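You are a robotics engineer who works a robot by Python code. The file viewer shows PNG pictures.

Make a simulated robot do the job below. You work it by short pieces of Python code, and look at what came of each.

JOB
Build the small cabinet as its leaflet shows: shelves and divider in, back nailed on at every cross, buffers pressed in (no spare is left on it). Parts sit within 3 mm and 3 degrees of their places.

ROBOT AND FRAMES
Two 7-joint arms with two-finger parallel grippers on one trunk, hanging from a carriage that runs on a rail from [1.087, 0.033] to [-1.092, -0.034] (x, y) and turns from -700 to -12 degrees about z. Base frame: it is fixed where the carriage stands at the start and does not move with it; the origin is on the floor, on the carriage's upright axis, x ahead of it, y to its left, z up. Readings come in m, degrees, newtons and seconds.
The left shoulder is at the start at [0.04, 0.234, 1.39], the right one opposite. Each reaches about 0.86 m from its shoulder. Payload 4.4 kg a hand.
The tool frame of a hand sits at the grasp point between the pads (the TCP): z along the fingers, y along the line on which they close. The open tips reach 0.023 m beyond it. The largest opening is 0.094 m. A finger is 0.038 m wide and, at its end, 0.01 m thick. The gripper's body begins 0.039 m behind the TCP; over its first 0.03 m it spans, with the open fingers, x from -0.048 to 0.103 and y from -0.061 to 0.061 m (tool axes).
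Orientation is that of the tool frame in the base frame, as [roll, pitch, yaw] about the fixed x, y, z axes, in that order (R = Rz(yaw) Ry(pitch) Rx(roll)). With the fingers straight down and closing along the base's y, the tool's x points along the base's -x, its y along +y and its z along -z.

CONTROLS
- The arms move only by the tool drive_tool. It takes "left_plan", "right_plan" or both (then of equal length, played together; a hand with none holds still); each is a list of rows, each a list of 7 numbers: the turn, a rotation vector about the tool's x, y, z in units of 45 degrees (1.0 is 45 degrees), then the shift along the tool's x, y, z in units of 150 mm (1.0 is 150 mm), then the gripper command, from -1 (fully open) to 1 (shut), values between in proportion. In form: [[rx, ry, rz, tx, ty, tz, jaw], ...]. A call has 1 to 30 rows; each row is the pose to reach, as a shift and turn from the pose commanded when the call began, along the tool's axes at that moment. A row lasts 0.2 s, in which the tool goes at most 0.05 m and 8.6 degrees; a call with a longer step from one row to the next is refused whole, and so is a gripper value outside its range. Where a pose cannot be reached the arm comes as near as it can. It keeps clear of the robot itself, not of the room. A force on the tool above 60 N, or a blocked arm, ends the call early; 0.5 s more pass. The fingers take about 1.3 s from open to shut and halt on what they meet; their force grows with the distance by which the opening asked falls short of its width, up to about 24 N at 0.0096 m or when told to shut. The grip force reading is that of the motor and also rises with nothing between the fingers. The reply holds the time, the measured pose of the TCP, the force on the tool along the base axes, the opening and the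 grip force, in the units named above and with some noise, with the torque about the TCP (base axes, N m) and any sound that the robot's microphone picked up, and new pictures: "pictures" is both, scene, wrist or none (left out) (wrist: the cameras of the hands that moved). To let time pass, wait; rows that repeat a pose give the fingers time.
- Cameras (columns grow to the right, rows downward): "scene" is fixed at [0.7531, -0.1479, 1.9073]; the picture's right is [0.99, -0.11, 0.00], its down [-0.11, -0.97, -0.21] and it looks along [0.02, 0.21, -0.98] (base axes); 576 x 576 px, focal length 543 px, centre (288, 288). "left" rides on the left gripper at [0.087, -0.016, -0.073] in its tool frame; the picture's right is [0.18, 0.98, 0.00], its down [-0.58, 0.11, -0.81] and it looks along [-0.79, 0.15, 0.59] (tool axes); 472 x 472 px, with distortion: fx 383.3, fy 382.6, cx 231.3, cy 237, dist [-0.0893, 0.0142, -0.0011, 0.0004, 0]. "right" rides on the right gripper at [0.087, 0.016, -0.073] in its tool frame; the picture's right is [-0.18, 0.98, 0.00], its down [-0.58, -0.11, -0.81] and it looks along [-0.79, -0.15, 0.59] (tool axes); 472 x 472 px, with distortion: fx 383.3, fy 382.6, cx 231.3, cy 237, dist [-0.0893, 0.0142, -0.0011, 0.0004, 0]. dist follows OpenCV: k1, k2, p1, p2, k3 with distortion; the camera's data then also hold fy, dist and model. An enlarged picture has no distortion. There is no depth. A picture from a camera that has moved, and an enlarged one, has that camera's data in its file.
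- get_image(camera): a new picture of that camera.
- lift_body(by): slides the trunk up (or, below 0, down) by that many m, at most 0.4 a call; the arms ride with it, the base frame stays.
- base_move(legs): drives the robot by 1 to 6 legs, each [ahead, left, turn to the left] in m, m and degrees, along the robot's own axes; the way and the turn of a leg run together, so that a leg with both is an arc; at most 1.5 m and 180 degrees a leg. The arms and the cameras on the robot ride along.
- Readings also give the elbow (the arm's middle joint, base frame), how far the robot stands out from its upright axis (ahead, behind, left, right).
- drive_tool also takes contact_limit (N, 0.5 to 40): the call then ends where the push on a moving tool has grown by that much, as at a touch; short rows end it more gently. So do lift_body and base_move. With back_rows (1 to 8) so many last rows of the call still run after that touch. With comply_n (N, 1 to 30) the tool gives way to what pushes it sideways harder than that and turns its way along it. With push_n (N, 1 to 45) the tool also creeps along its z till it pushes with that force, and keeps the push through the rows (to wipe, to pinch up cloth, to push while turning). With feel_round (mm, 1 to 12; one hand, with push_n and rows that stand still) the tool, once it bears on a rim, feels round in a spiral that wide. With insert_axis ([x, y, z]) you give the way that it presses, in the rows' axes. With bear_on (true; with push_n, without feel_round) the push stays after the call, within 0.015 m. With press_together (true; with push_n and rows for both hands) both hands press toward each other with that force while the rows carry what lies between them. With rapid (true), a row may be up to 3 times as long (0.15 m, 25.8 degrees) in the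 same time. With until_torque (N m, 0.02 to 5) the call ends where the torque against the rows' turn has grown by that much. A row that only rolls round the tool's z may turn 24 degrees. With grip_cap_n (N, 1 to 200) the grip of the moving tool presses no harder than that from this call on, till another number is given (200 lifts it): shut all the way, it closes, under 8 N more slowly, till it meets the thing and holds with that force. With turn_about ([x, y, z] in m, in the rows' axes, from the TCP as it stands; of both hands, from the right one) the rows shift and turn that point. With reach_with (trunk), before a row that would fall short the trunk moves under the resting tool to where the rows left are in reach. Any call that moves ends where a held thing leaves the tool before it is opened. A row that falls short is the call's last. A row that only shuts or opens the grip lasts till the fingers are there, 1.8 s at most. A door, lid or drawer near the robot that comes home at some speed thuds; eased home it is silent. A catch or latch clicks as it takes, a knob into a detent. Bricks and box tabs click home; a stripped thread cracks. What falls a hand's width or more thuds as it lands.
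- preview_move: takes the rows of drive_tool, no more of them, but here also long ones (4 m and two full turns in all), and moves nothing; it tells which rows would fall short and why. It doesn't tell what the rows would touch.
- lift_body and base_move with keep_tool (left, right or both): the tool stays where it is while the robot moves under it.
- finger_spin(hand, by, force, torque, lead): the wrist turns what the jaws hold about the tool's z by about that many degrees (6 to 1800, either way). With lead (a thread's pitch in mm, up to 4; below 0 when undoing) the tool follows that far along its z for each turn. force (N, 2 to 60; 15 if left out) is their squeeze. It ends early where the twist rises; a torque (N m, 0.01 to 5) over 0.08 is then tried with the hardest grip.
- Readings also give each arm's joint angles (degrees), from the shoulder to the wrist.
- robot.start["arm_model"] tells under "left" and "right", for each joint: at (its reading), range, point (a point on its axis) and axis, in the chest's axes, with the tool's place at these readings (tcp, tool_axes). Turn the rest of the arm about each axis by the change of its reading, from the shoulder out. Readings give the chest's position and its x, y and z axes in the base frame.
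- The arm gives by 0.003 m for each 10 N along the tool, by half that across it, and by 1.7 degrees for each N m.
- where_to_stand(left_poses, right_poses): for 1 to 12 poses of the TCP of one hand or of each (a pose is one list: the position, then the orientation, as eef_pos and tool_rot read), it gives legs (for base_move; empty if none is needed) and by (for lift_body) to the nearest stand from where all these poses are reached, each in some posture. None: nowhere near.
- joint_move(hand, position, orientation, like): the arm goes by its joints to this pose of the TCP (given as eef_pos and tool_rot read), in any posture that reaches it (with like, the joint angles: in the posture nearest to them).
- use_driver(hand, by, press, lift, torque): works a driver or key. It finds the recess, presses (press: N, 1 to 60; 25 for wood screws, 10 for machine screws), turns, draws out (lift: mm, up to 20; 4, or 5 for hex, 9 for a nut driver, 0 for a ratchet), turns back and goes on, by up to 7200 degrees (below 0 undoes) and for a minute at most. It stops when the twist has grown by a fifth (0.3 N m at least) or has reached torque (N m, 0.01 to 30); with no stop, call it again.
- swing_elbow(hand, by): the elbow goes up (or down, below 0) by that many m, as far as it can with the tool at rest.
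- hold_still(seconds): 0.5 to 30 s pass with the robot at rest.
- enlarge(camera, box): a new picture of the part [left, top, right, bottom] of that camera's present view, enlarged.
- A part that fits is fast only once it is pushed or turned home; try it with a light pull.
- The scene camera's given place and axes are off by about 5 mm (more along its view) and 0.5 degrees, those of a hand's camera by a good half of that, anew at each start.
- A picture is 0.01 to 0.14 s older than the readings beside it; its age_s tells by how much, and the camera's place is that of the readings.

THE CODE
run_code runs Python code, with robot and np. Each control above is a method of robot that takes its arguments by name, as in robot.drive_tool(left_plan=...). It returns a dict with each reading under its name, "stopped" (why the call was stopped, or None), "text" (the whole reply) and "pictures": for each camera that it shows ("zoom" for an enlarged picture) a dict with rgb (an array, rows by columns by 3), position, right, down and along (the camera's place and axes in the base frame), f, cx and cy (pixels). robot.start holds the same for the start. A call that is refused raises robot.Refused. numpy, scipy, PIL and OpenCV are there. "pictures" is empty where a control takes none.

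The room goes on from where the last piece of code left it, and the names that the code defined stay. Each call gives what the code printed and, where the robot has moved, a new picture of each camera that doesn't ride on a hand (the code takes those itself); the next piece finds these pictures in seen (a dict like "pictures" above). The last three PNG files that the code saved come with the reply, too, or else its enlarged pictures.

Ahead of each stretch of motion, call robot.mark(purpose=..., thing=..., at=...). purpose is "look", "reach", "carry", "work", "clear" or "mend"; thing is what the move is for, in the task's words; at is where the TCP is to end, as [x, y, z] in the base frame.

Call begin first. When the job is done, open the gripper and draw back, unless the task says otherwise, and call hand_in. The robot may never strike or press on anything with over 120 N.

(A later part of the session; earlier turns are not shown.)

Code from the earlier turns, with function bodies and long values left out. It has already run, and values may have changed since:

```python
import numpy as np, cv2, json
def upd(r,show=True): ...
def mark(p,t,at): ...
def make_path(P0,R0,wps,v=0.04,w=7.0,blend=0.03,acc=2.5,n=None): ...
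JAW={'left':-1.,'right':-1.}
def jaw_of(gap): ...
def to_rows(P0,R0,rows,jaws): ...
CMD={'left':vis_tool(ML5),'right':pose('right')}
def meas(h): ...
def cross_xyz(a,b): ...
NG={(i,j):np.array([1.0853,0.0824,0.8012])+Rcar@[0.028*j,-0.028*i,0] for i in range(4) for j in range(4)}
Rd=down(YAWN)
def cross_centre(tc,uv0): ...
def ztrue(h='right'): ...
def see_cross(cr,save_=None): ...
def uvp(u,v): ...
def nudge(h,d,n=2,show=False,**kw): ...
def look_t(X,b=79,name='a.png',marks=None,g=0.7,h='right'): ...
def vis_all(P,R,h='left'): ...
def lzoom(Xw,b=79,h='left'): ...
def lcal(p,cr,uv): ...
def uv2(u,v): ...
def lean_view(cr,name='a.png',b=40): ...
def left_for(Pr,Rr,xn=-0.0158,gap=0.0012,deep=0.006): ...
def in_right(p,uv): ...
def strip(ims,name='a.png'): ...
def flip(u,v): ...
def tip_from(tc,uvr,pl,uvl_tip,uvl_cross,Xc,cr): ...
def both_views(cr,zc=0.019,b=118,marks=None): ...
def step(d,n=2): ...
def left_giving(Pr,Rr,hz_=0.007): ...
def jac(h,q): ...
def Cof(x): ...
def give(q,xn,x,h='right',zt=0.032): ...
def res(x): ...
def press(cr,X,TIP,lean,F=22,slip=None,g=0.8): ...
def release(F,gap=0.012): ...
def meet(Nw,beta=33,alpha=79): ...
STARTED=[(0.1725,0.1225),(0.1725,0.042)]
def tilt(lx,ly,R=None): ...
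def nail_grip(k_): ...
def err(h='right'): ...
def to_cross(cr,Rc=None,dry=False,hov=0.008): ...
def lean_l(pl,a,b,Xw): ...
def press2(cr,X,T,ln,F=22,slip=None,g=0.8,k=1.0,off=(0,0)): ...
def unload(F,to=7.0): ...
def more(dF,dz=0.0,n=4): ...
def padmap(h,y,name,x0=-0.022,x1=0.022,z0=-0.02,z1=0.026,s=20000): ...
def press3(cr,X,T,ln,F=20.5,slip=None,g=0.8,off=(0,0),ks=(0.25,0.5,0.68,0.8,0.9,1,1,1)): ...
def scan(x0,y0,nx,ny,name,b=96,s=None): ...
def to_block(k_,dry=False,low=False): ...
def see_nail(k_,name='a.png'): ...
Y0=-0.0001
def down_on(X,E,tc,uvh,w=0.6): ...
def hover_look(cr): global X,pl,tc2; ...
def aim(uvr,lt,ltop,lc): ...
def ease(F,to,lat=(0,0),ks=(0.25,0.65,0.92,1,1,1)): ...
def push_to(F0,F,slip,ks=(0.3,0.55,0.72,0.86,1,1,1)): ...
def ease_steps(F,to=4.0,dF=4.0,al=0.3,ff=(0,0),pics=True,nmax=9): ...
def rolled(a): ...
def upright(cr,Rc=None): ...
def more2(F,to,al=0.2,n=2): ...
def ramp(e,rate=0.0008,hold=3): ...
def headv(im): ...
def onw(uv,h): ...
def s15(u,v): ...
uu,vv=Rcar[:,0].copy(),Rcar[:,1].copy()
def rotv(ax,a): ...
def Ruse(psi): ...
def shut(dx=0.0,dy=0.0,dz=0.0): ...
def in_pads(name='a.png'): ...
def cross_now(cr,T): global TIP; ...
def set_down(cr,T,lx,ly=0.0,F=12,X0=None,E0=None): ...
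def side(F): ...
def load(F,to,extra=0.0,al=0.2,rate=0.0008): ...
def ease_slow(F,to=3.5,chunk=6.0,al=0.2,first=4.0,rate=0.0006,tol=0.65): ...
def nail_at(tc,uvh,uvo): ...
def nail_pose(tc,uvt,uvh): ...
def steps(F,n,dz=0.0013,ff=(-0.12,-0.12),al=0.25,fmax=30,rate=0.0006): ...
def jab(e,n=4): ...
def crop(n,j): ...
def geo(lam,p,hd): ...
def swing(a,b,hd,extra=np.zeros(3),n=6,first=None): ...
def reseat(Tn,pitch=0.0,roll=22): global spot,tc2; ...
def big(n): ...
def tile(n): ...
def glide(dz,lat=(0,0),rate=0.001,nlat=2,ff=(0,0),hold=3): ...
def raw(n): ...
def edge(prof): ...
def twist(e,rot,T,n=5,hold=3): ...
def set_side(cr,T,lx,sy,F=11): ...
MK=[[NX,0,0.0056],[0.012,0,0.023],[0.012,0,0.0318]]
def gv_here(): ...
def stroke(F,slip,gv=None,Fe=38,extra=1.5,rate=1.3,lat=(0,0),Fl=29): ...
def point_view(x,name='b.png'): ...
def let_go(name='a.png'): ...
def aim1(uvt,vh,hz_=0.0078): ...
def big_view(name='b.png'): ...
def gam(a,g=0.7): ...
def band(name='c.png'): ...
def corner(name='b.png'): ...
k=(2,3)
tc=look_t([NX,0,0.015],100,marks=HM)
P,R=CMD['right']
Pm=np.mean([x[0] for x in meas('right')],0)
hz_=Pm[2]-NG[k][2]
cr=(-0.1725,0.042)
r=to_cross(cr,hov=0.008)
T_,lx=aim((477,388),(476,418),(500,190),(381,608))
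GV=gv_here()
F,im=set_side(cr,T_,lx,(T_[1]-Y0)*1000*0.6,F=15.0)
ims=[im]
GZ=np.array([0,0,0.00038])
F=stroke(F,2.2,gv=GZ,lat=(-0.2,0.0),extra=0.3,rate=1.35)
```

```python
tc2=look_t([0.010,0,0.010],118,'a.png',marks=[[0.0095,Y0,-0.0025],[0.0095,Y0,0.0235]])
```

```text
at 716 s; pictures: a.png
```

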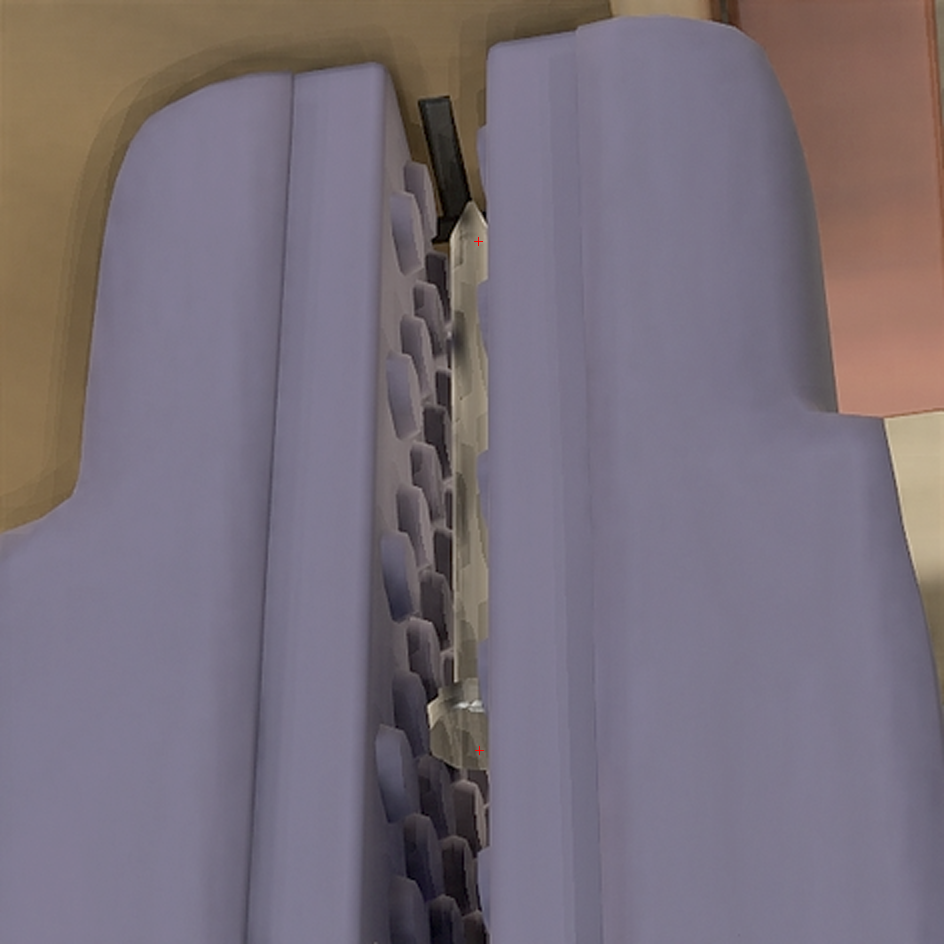

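```python
reseat(np.array([0.0122,-0.001,0.0342]),4.2,22)
```

```text
err [1.  0.8 0.2] height error 0.1 [-0.8, -0.3, -0.6] None
at 719 s; pictures: scene, a.png, b.png
```

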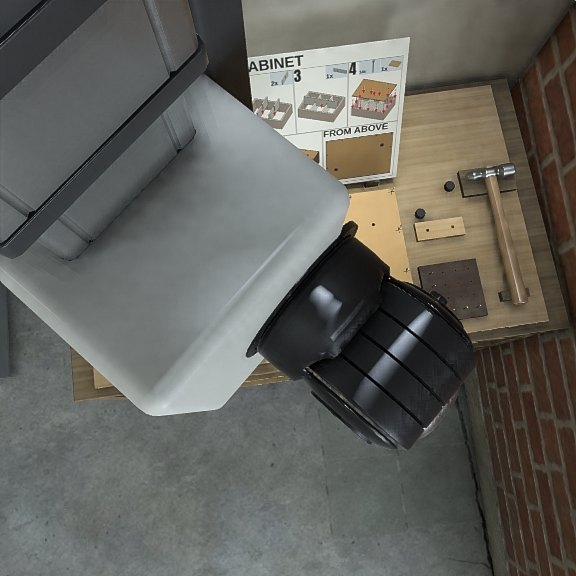

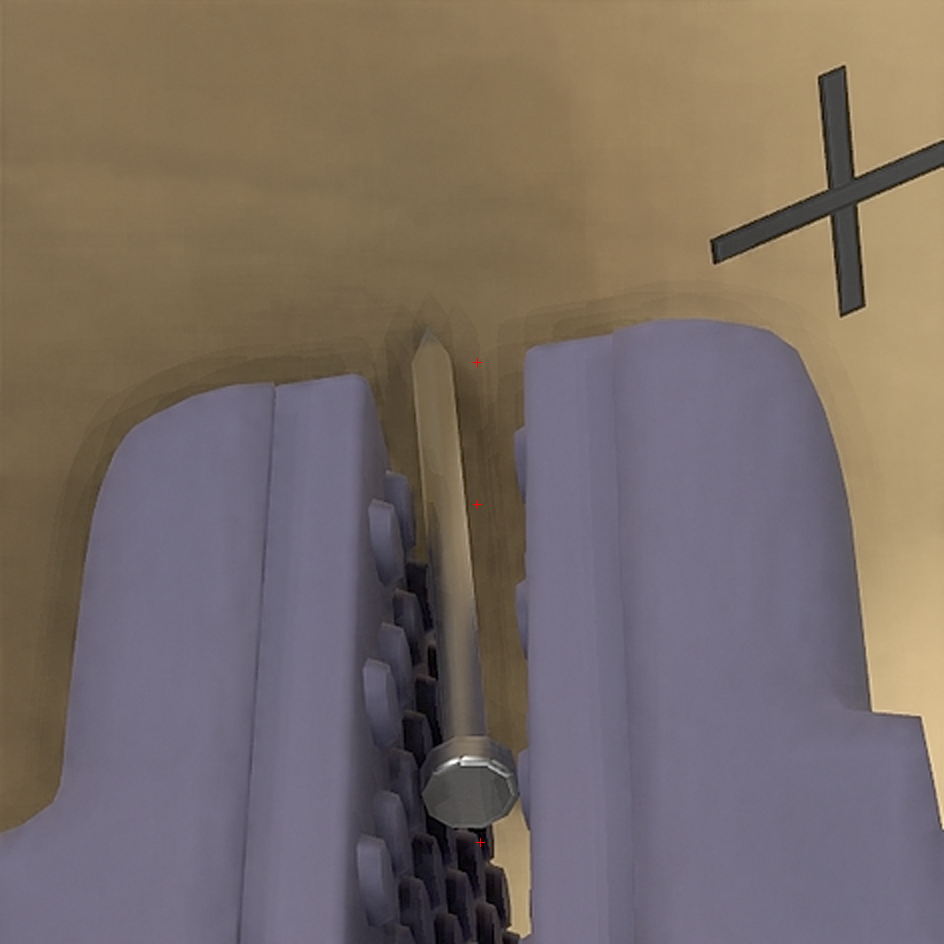

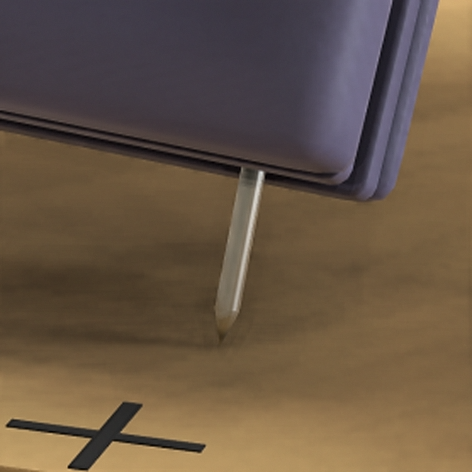

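```python
nail_pose(tc2,(428,328),(470,796))
r=robot.drive_tool(right_plan=[[0,0,0,0,0,0,1]]*2,grip_cap_n=200,pictures='none'); upd(r,False); JAW['right']=1.0; print(r['right_finger_gap'])
TIP=np.array([0.0122-0.0015,-0.0005+0.0007,0.0341]); upright(cr); hover_look(cr)
```

```text
tip [11.7 -2.1 34.9] head [10.5 -0.5  8.8]
tip [12.2 -2.  34.2] head [11.2 -0.4  8.1]
tip [12.8 -1.9 33.4] head [11.9 -0.3  7.3]
0.0018
err [1.8 0.1 0.2] 0.0018
cross in tool [ 7.7 -0.3 40.9] expected [10.7 -0.5 40.9] score 0.66
at 721 s; pictures: scene, b.png, a.png
```

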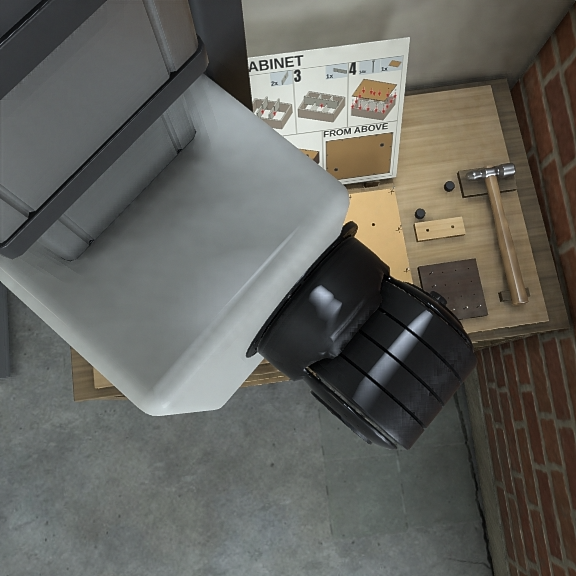

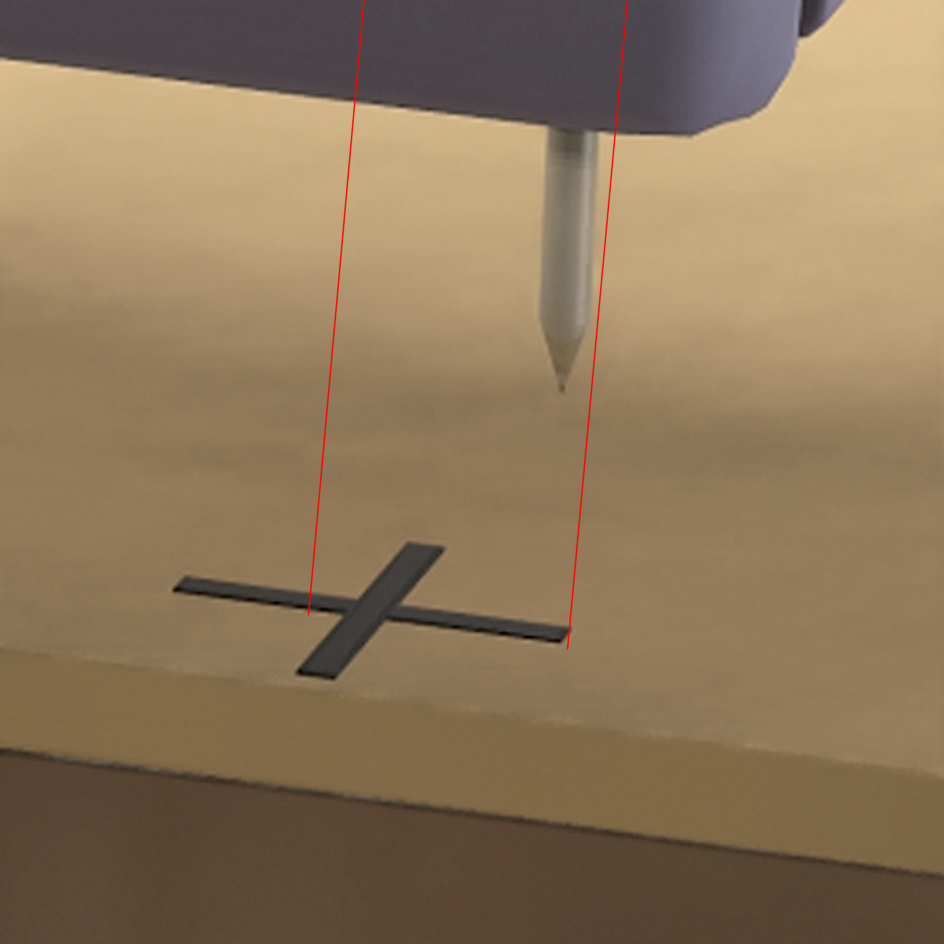

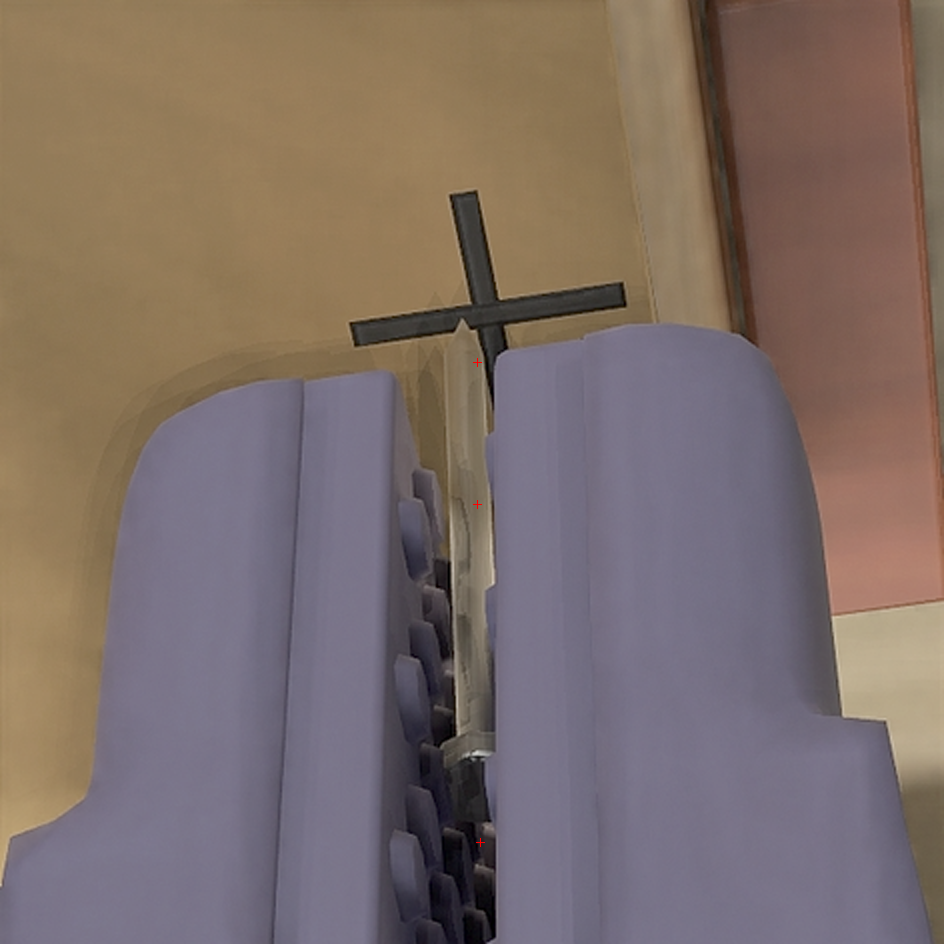

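```python
T1,lx1=aim1((462,317),755,0.0082); T_,lx=aim((462,317),(562,395),(573,131),(371,611))
GV=gv_here(); print(GV*1000)
F,im=set_side(cr,T_+[0.0005,0,0],lx,(T_[1]-Y0)*1000*0.6,F=16.0); ims=[im]; strip(ims); pl=lean_view(cr,'b.png',50)
```

```text
tip [12.35 -0.57 34.38] cross [ 7.71 -0.3  40.93] lean 2.2
tip [12.87 -0.47 33.62] cross [ 7.71 -0.3  40.93] lean 2.9
[-0.0479  0.0917  0.3877]
near: cross-tip (world) [-0.3 -0.1 -3.7] err [ 0.6 -0.5 -0.9] 0.78 [0.9, 0.4, 0.2]
down F [ 0.52  0.06 15.54] head 587
at 724 s; pictures: scene, a.png, b.png
```

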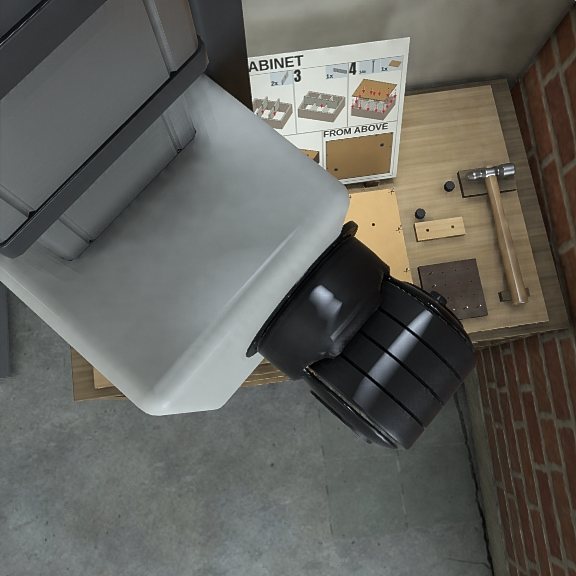

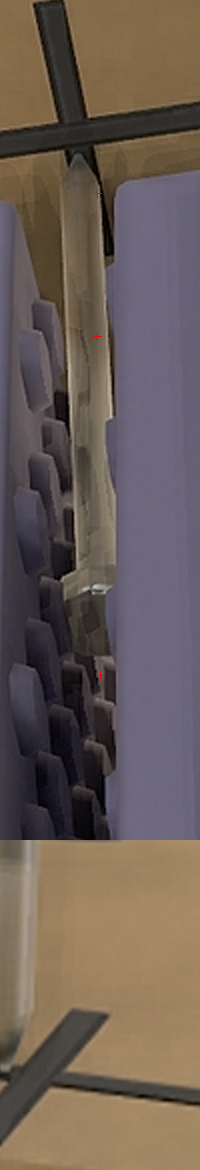

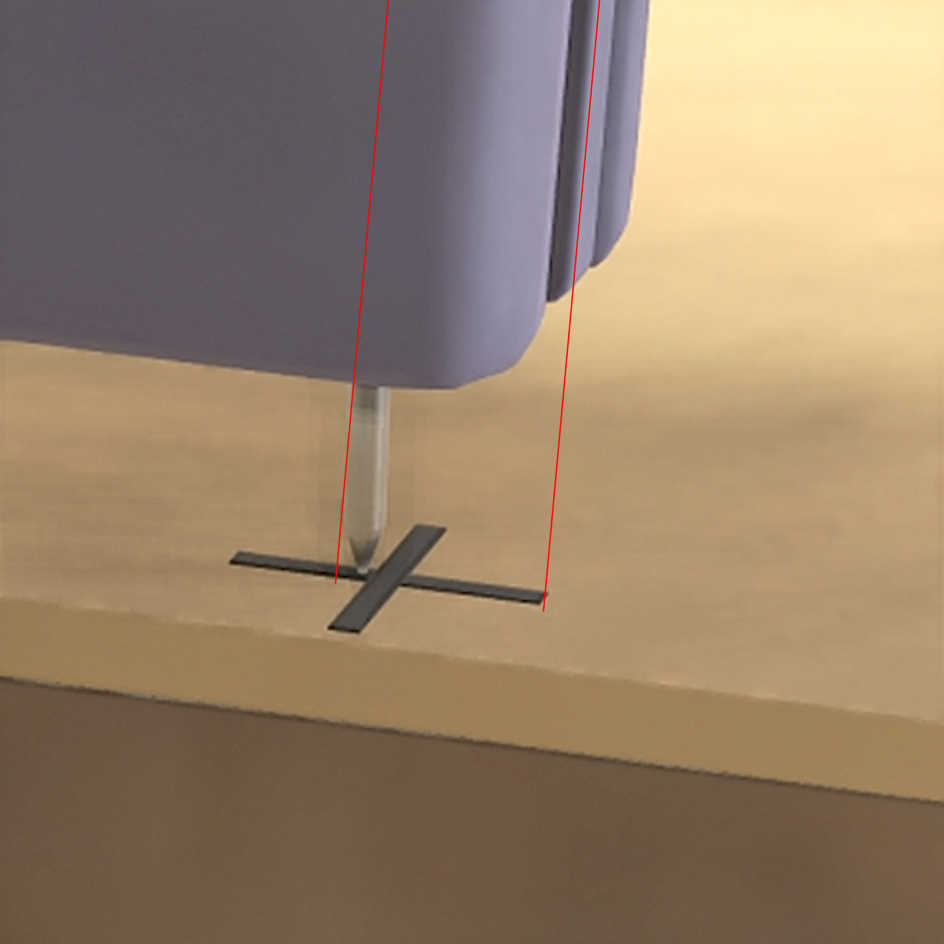

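```python
F=stroke(F,2.4,gv=np.array([-0.00001,0.000055,0.00038]),lat=(0.6,-1.0),extra=1.2,rate=1.3,Fl=37); strip(ims); tc3=point_view(0.0115)
```

```text
stroke [  0.8  -2.2 -14.7] F [ 3.44 -5.28 30.33] z 0.9081 head 770
at 727 s; pictures: scene, a.png, b.png
```

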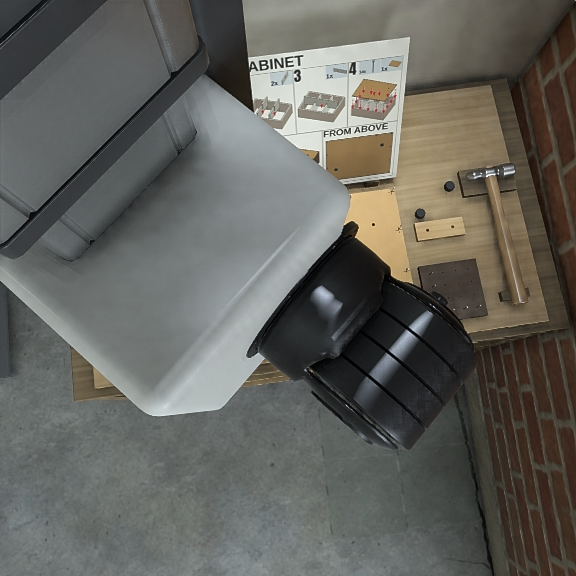

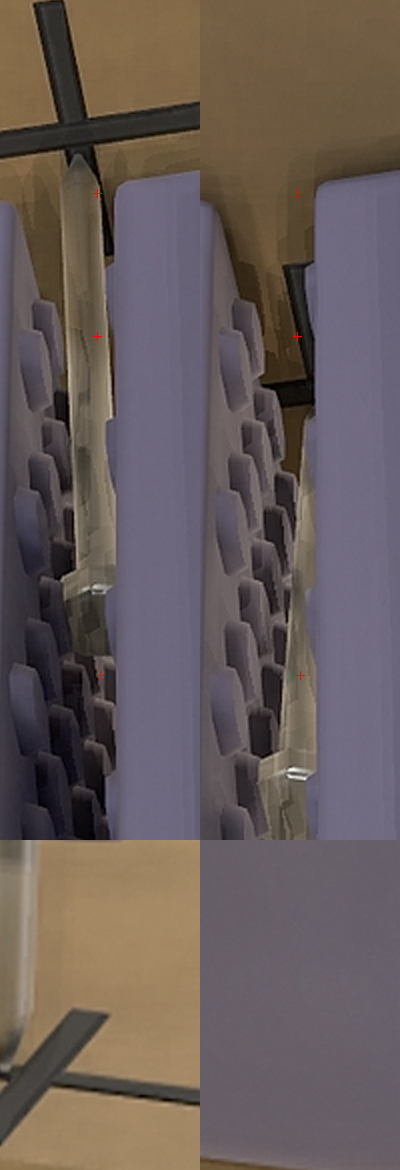

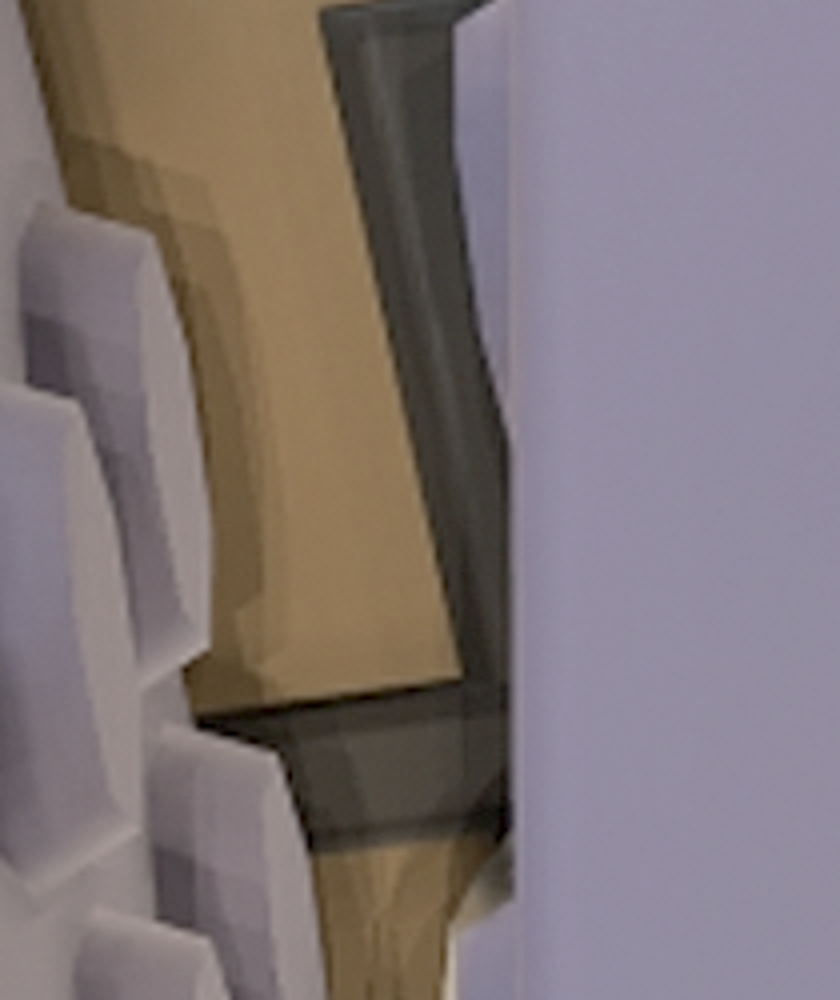

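```python
tc2=look_t([0.010,0,0.010],118,'a.png',marks=[[0.0123,Y0,-0.0013],[0.008,Y0,0.0235]],g=0.6); pl=lean_view(cr,'b.png',60); print(Rd@err()*1000)
```

```text
[-0.8976 -0.1251 10.4899]
at 727 s; pictures: a.png, b.png
```

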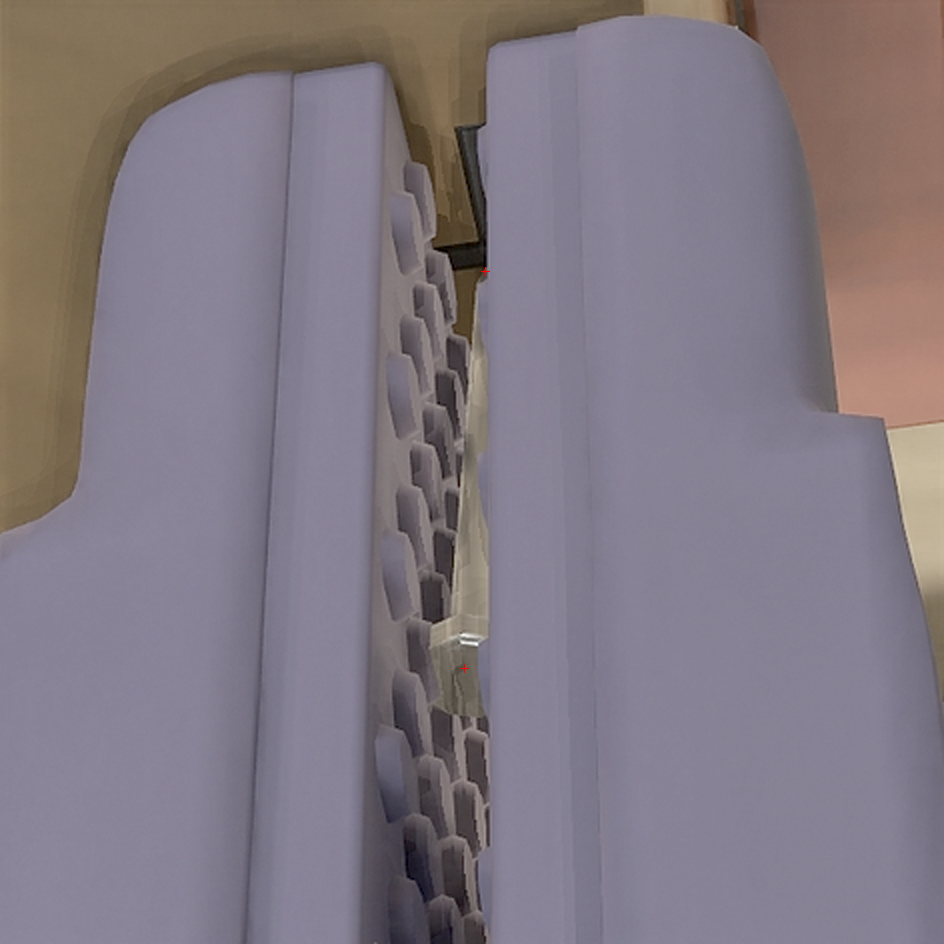

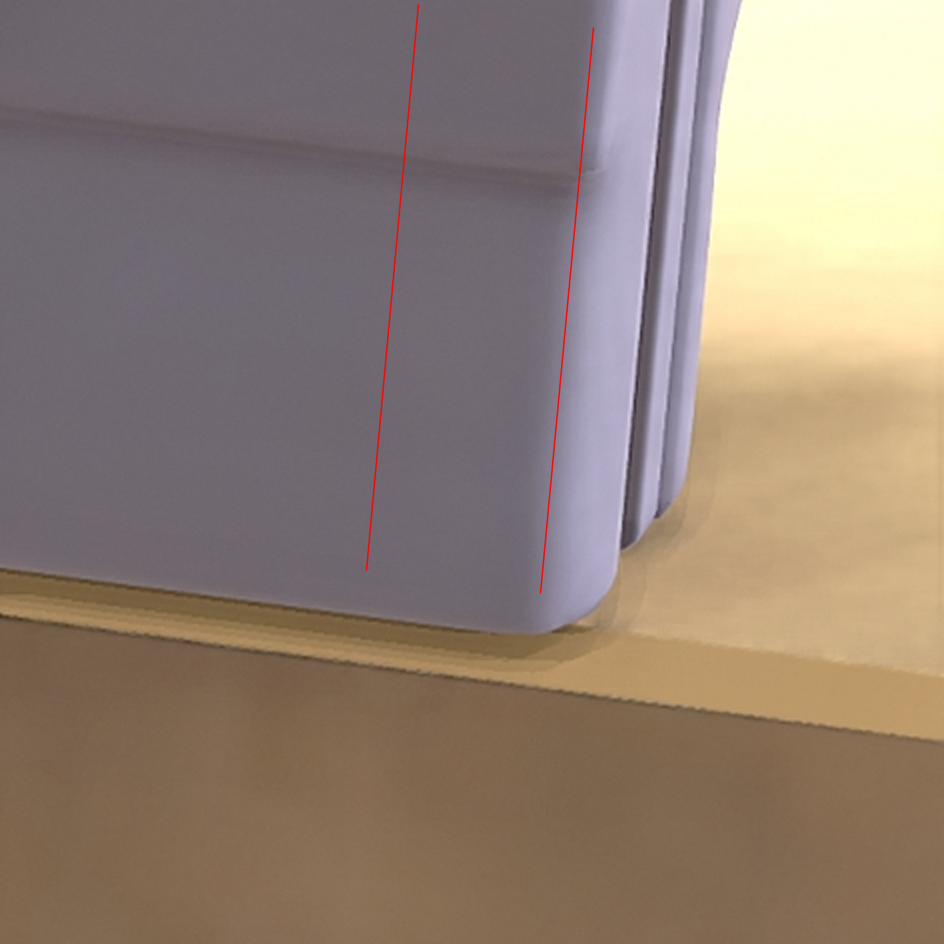

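```python
P,R=CMD['right']; mark('mend','nail',P+[0,0,0.022])
pts=[(0,0.3,4),(0,0.5,8.5),(0.2,0.3,13),(0.6,0,18),(1,0,22)]
rows=[(P+np.array(p_)*0.001,R,0) for p_ in pts]
r=robot.drive_tool(right_plan=to_rows(P,R,rows,[1.0]*len(rows)),pictures='none'); upd(r,False); CMD['right']=rows[-1][:2]; print(r['right_contact_force'],r['right_finger_gap'],r['stopped'])
tc2=look_t([0.010,0,0.010],118,'a.png',marks=[[0.0119,Y0,-0.0013],[0.0075,Y0,0.0245]],g=0.6); pl=lean_view(cr,'b.png',60)
```

```text
[-0.1, 1.0, 0.2] 0.0018 None
at 728 s; pictures: scene, a.png, b.png
```

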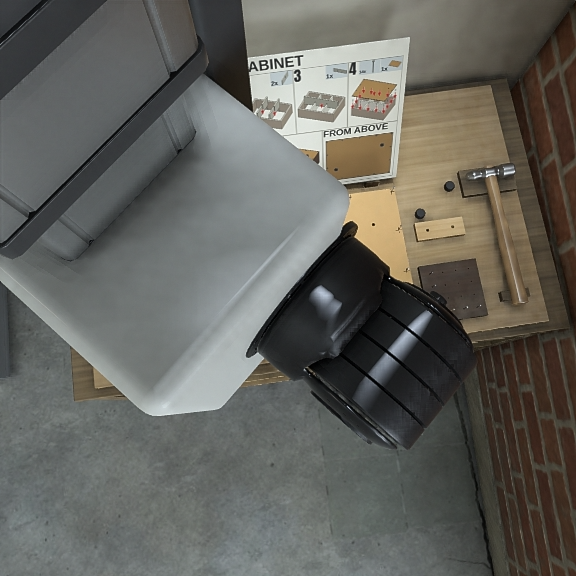

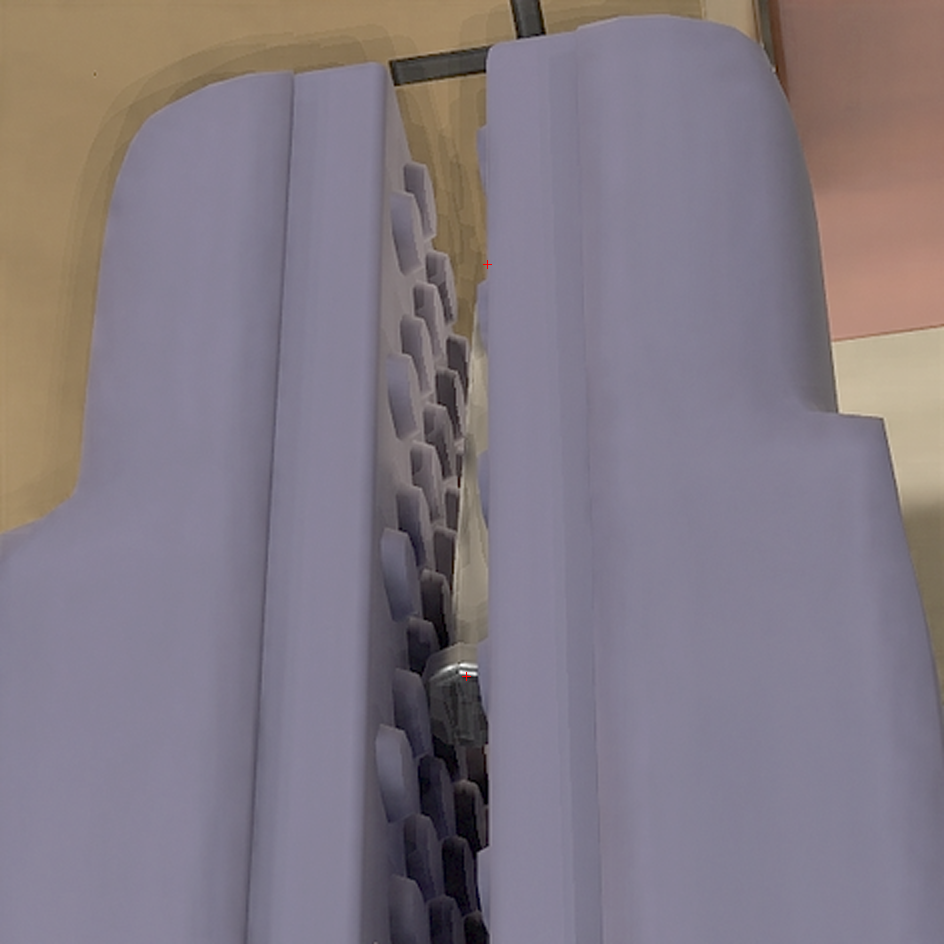

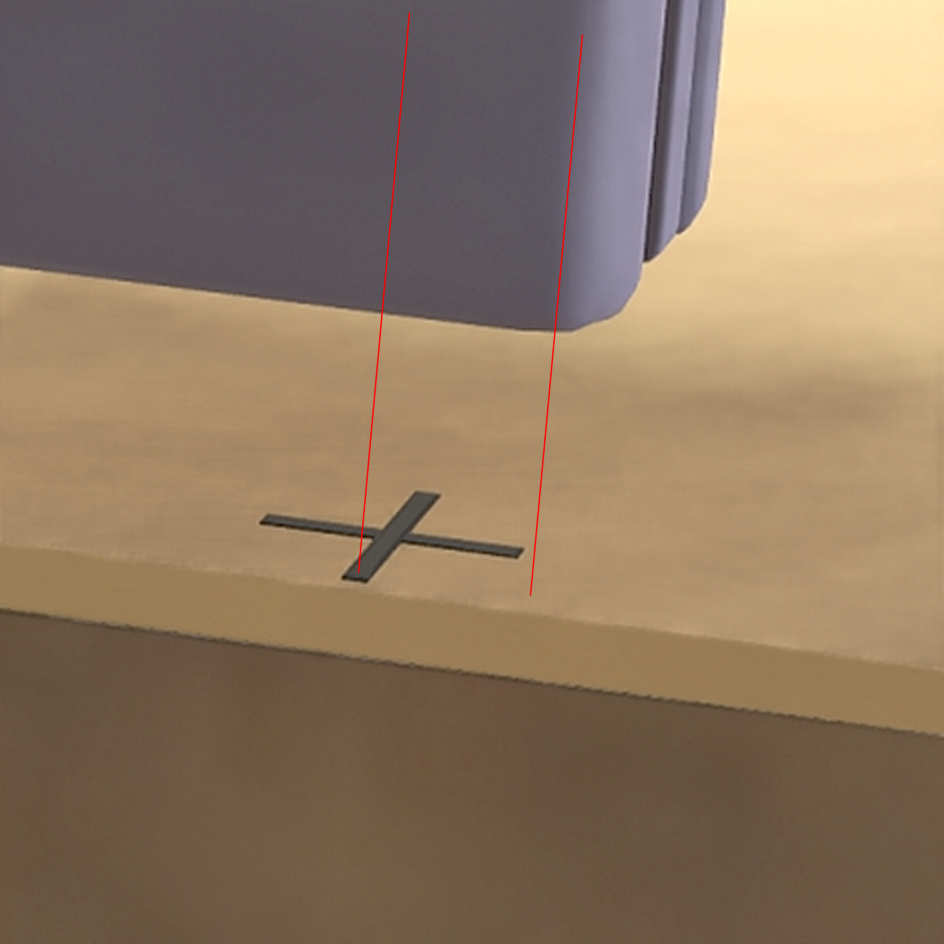

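```python
P,R=CMD['right']; R27=rotv(vv,22)@rotv(uu,-8.5)@Rd; spot=cross_xyz(*cr)+uu*0.018; P27=spot-R27@np.array([0.006,-0.001,0.0340]); mark('mend','nail',P27)
rows=make_path(P,R,[(P27+[0,0,0.005],R27),(P27,R27)],0.02,7,0.004)+[(P27,R27,0)]
r=robot.drive_tool(right_plan=to_rows(P,R,rows,[1.0]*len(rows)),pictures='none'); upd(r,False); CMD['right']=rows[-1][:2]
E=err(); h=(R27@E)[2]; print('err',(E*1000).round(1),'height error',round(h*1000,1),r['right_contact_force'],r['stopped'])
assert -0.001<h<0.0022
r=robot.drive_tool(right_plan=[[0,0,0,0,0,0,jaw_of(0.0050)]],pictures='none'); upd(r,False); JAW['right']=jaw_of(0.0050)
tc2=look_t([0.012,0,0.024],118,'a.png',marks=MK)
```

```text
err [ 0.7  2.  -0.4] height error 1.2 [0.1, 0.4, 0.4] None
at 731 s; pictures: scene, a.png
```

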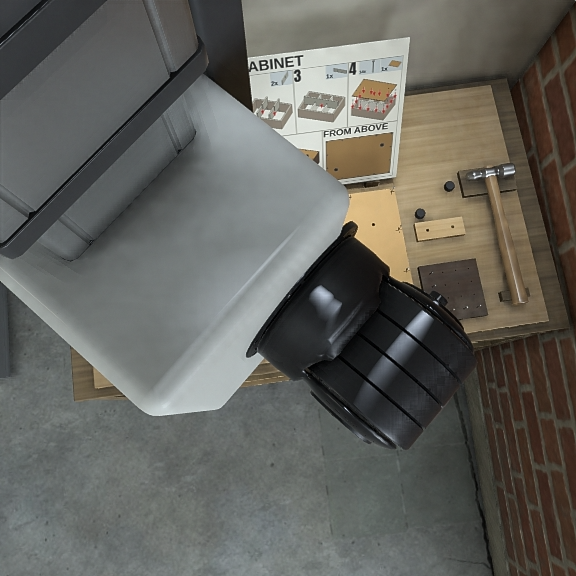

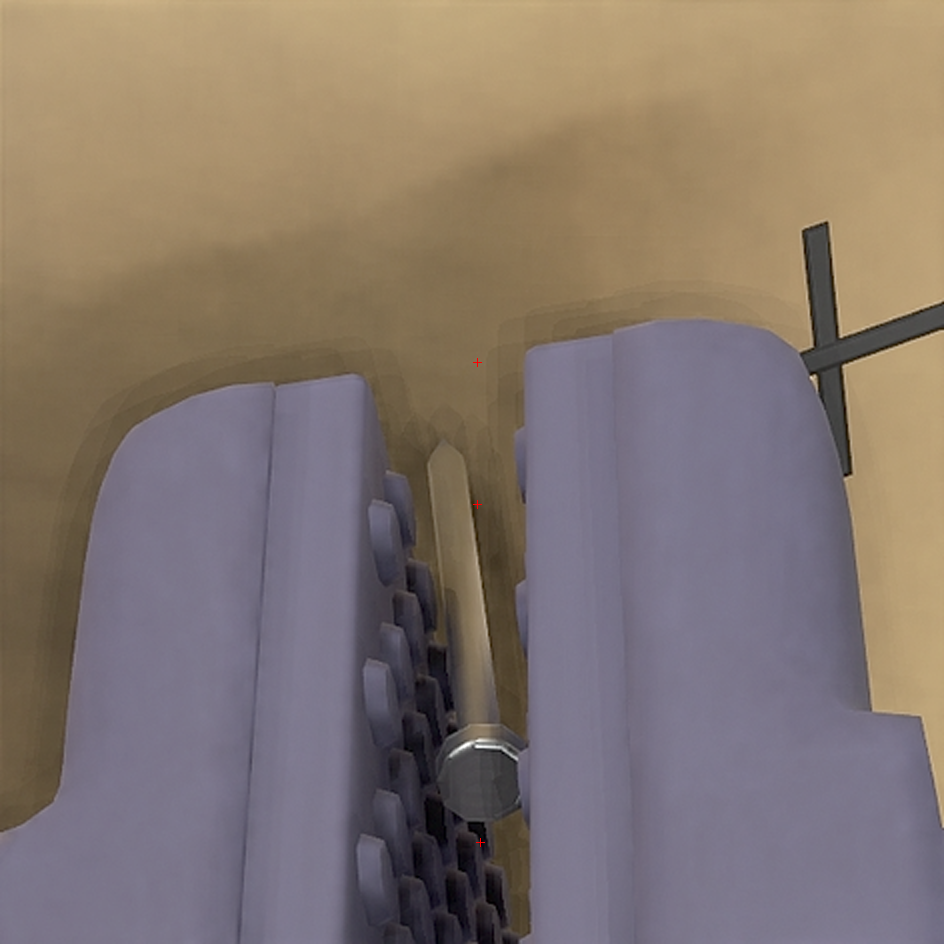

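```python
nail_pose(tc2,(444,438),(486,783))
r=robot.drive_tool(right_plan=[[0,0,0,0,0,0,1]]*2,grip_cap_n=200,pictures='none'); upd(r,False); JAW['right']=1.0; print(r['right_finger_gap'])
TIP=np.array([0.0055+0.0025,0.0003,0.0350]); upright(cr); hover_look(cr)
```

```text
tip [ 5.7 -2.6 35.6] head [10.  -0.   9.9]
tip [ 6.2 -2.5 35. ] head [10.6  0.1  9.3]
tip [ 6.7 -2.4 34.3] head [11.1  0.2  8.6]
0.0023
err [ 1.7  1.1 -0.7] 0.0023
cross in tool [ 6.1 -1.6 42.5] expected [ 8.  -0.4 42.5] score 0.79
at 733 s; pictures: scene, b.png, a.png
```

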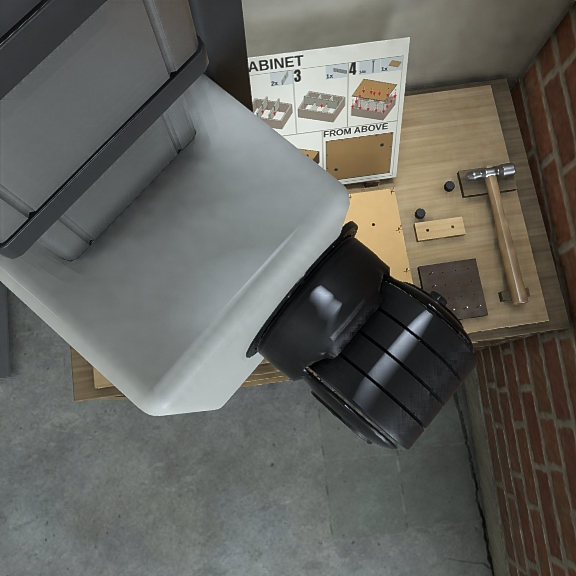

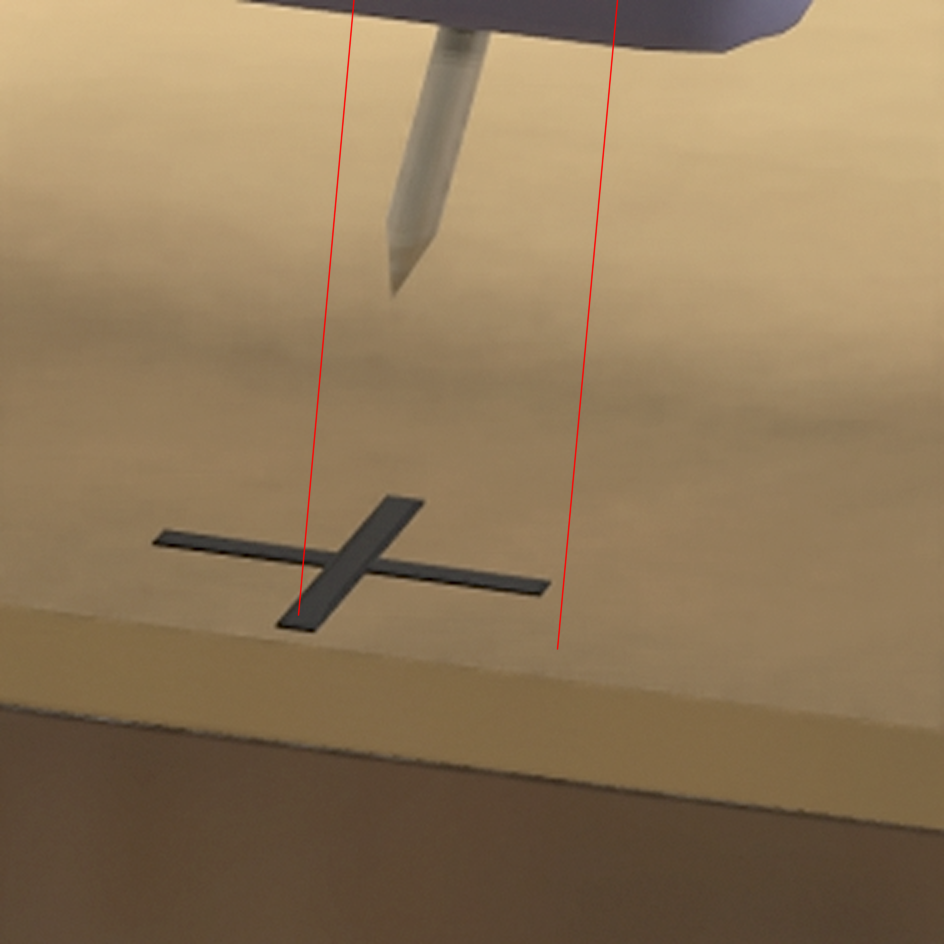

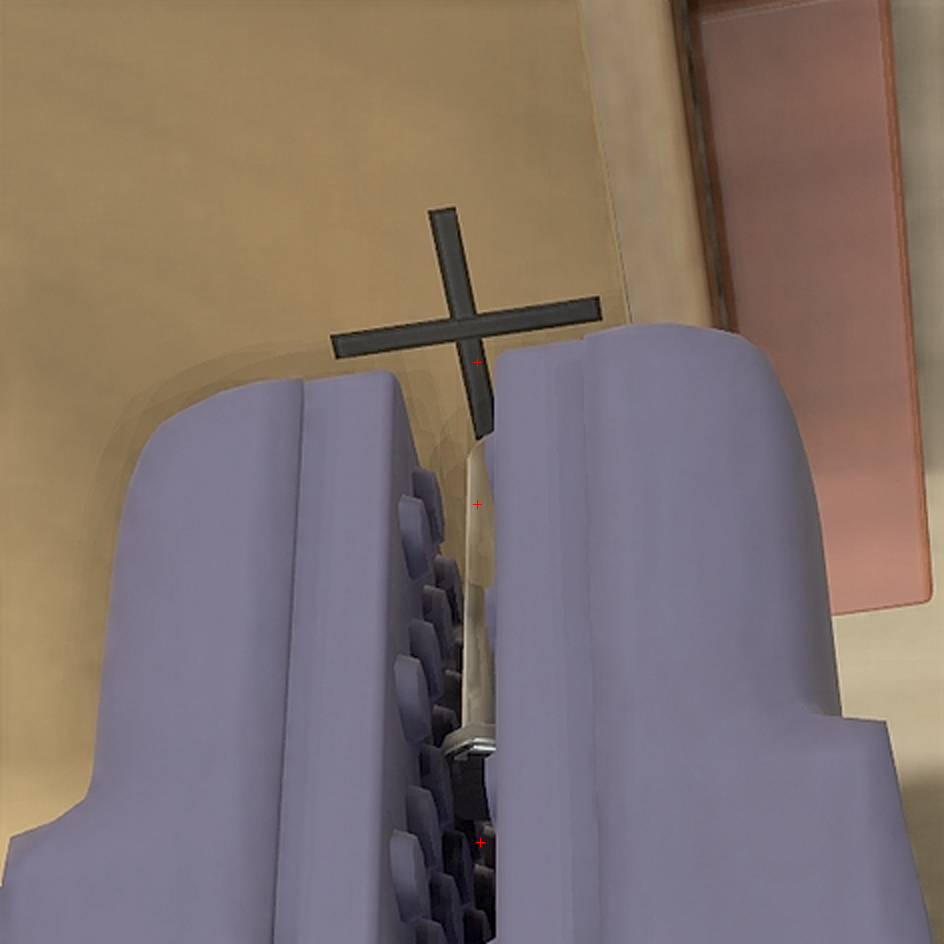

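```python
import inspect
print(cr, TIP, CMD['right'][0], STARTED)
hover_look(cr)
```

```text
(-0.1725, 0.042) [0.008  0.0003 0.035 ] [0.6627 0.1548 0.9276] [(0.1725, 0.1225), (0.1725, 0.042), (0.1725, -0.042), (0.1725, -0.1225), (0.09, -0.1225), (0.0, -0.1225), (-0.09, -0.1225), (-0.1725, -0.1225), (-0.1725, -0.042)]
cross in tool [ 6.  -1.6 42.6] expected [ 8.  -0.4 42.6] score 0.8
at 733 s; pictures: b.png, a.png
```

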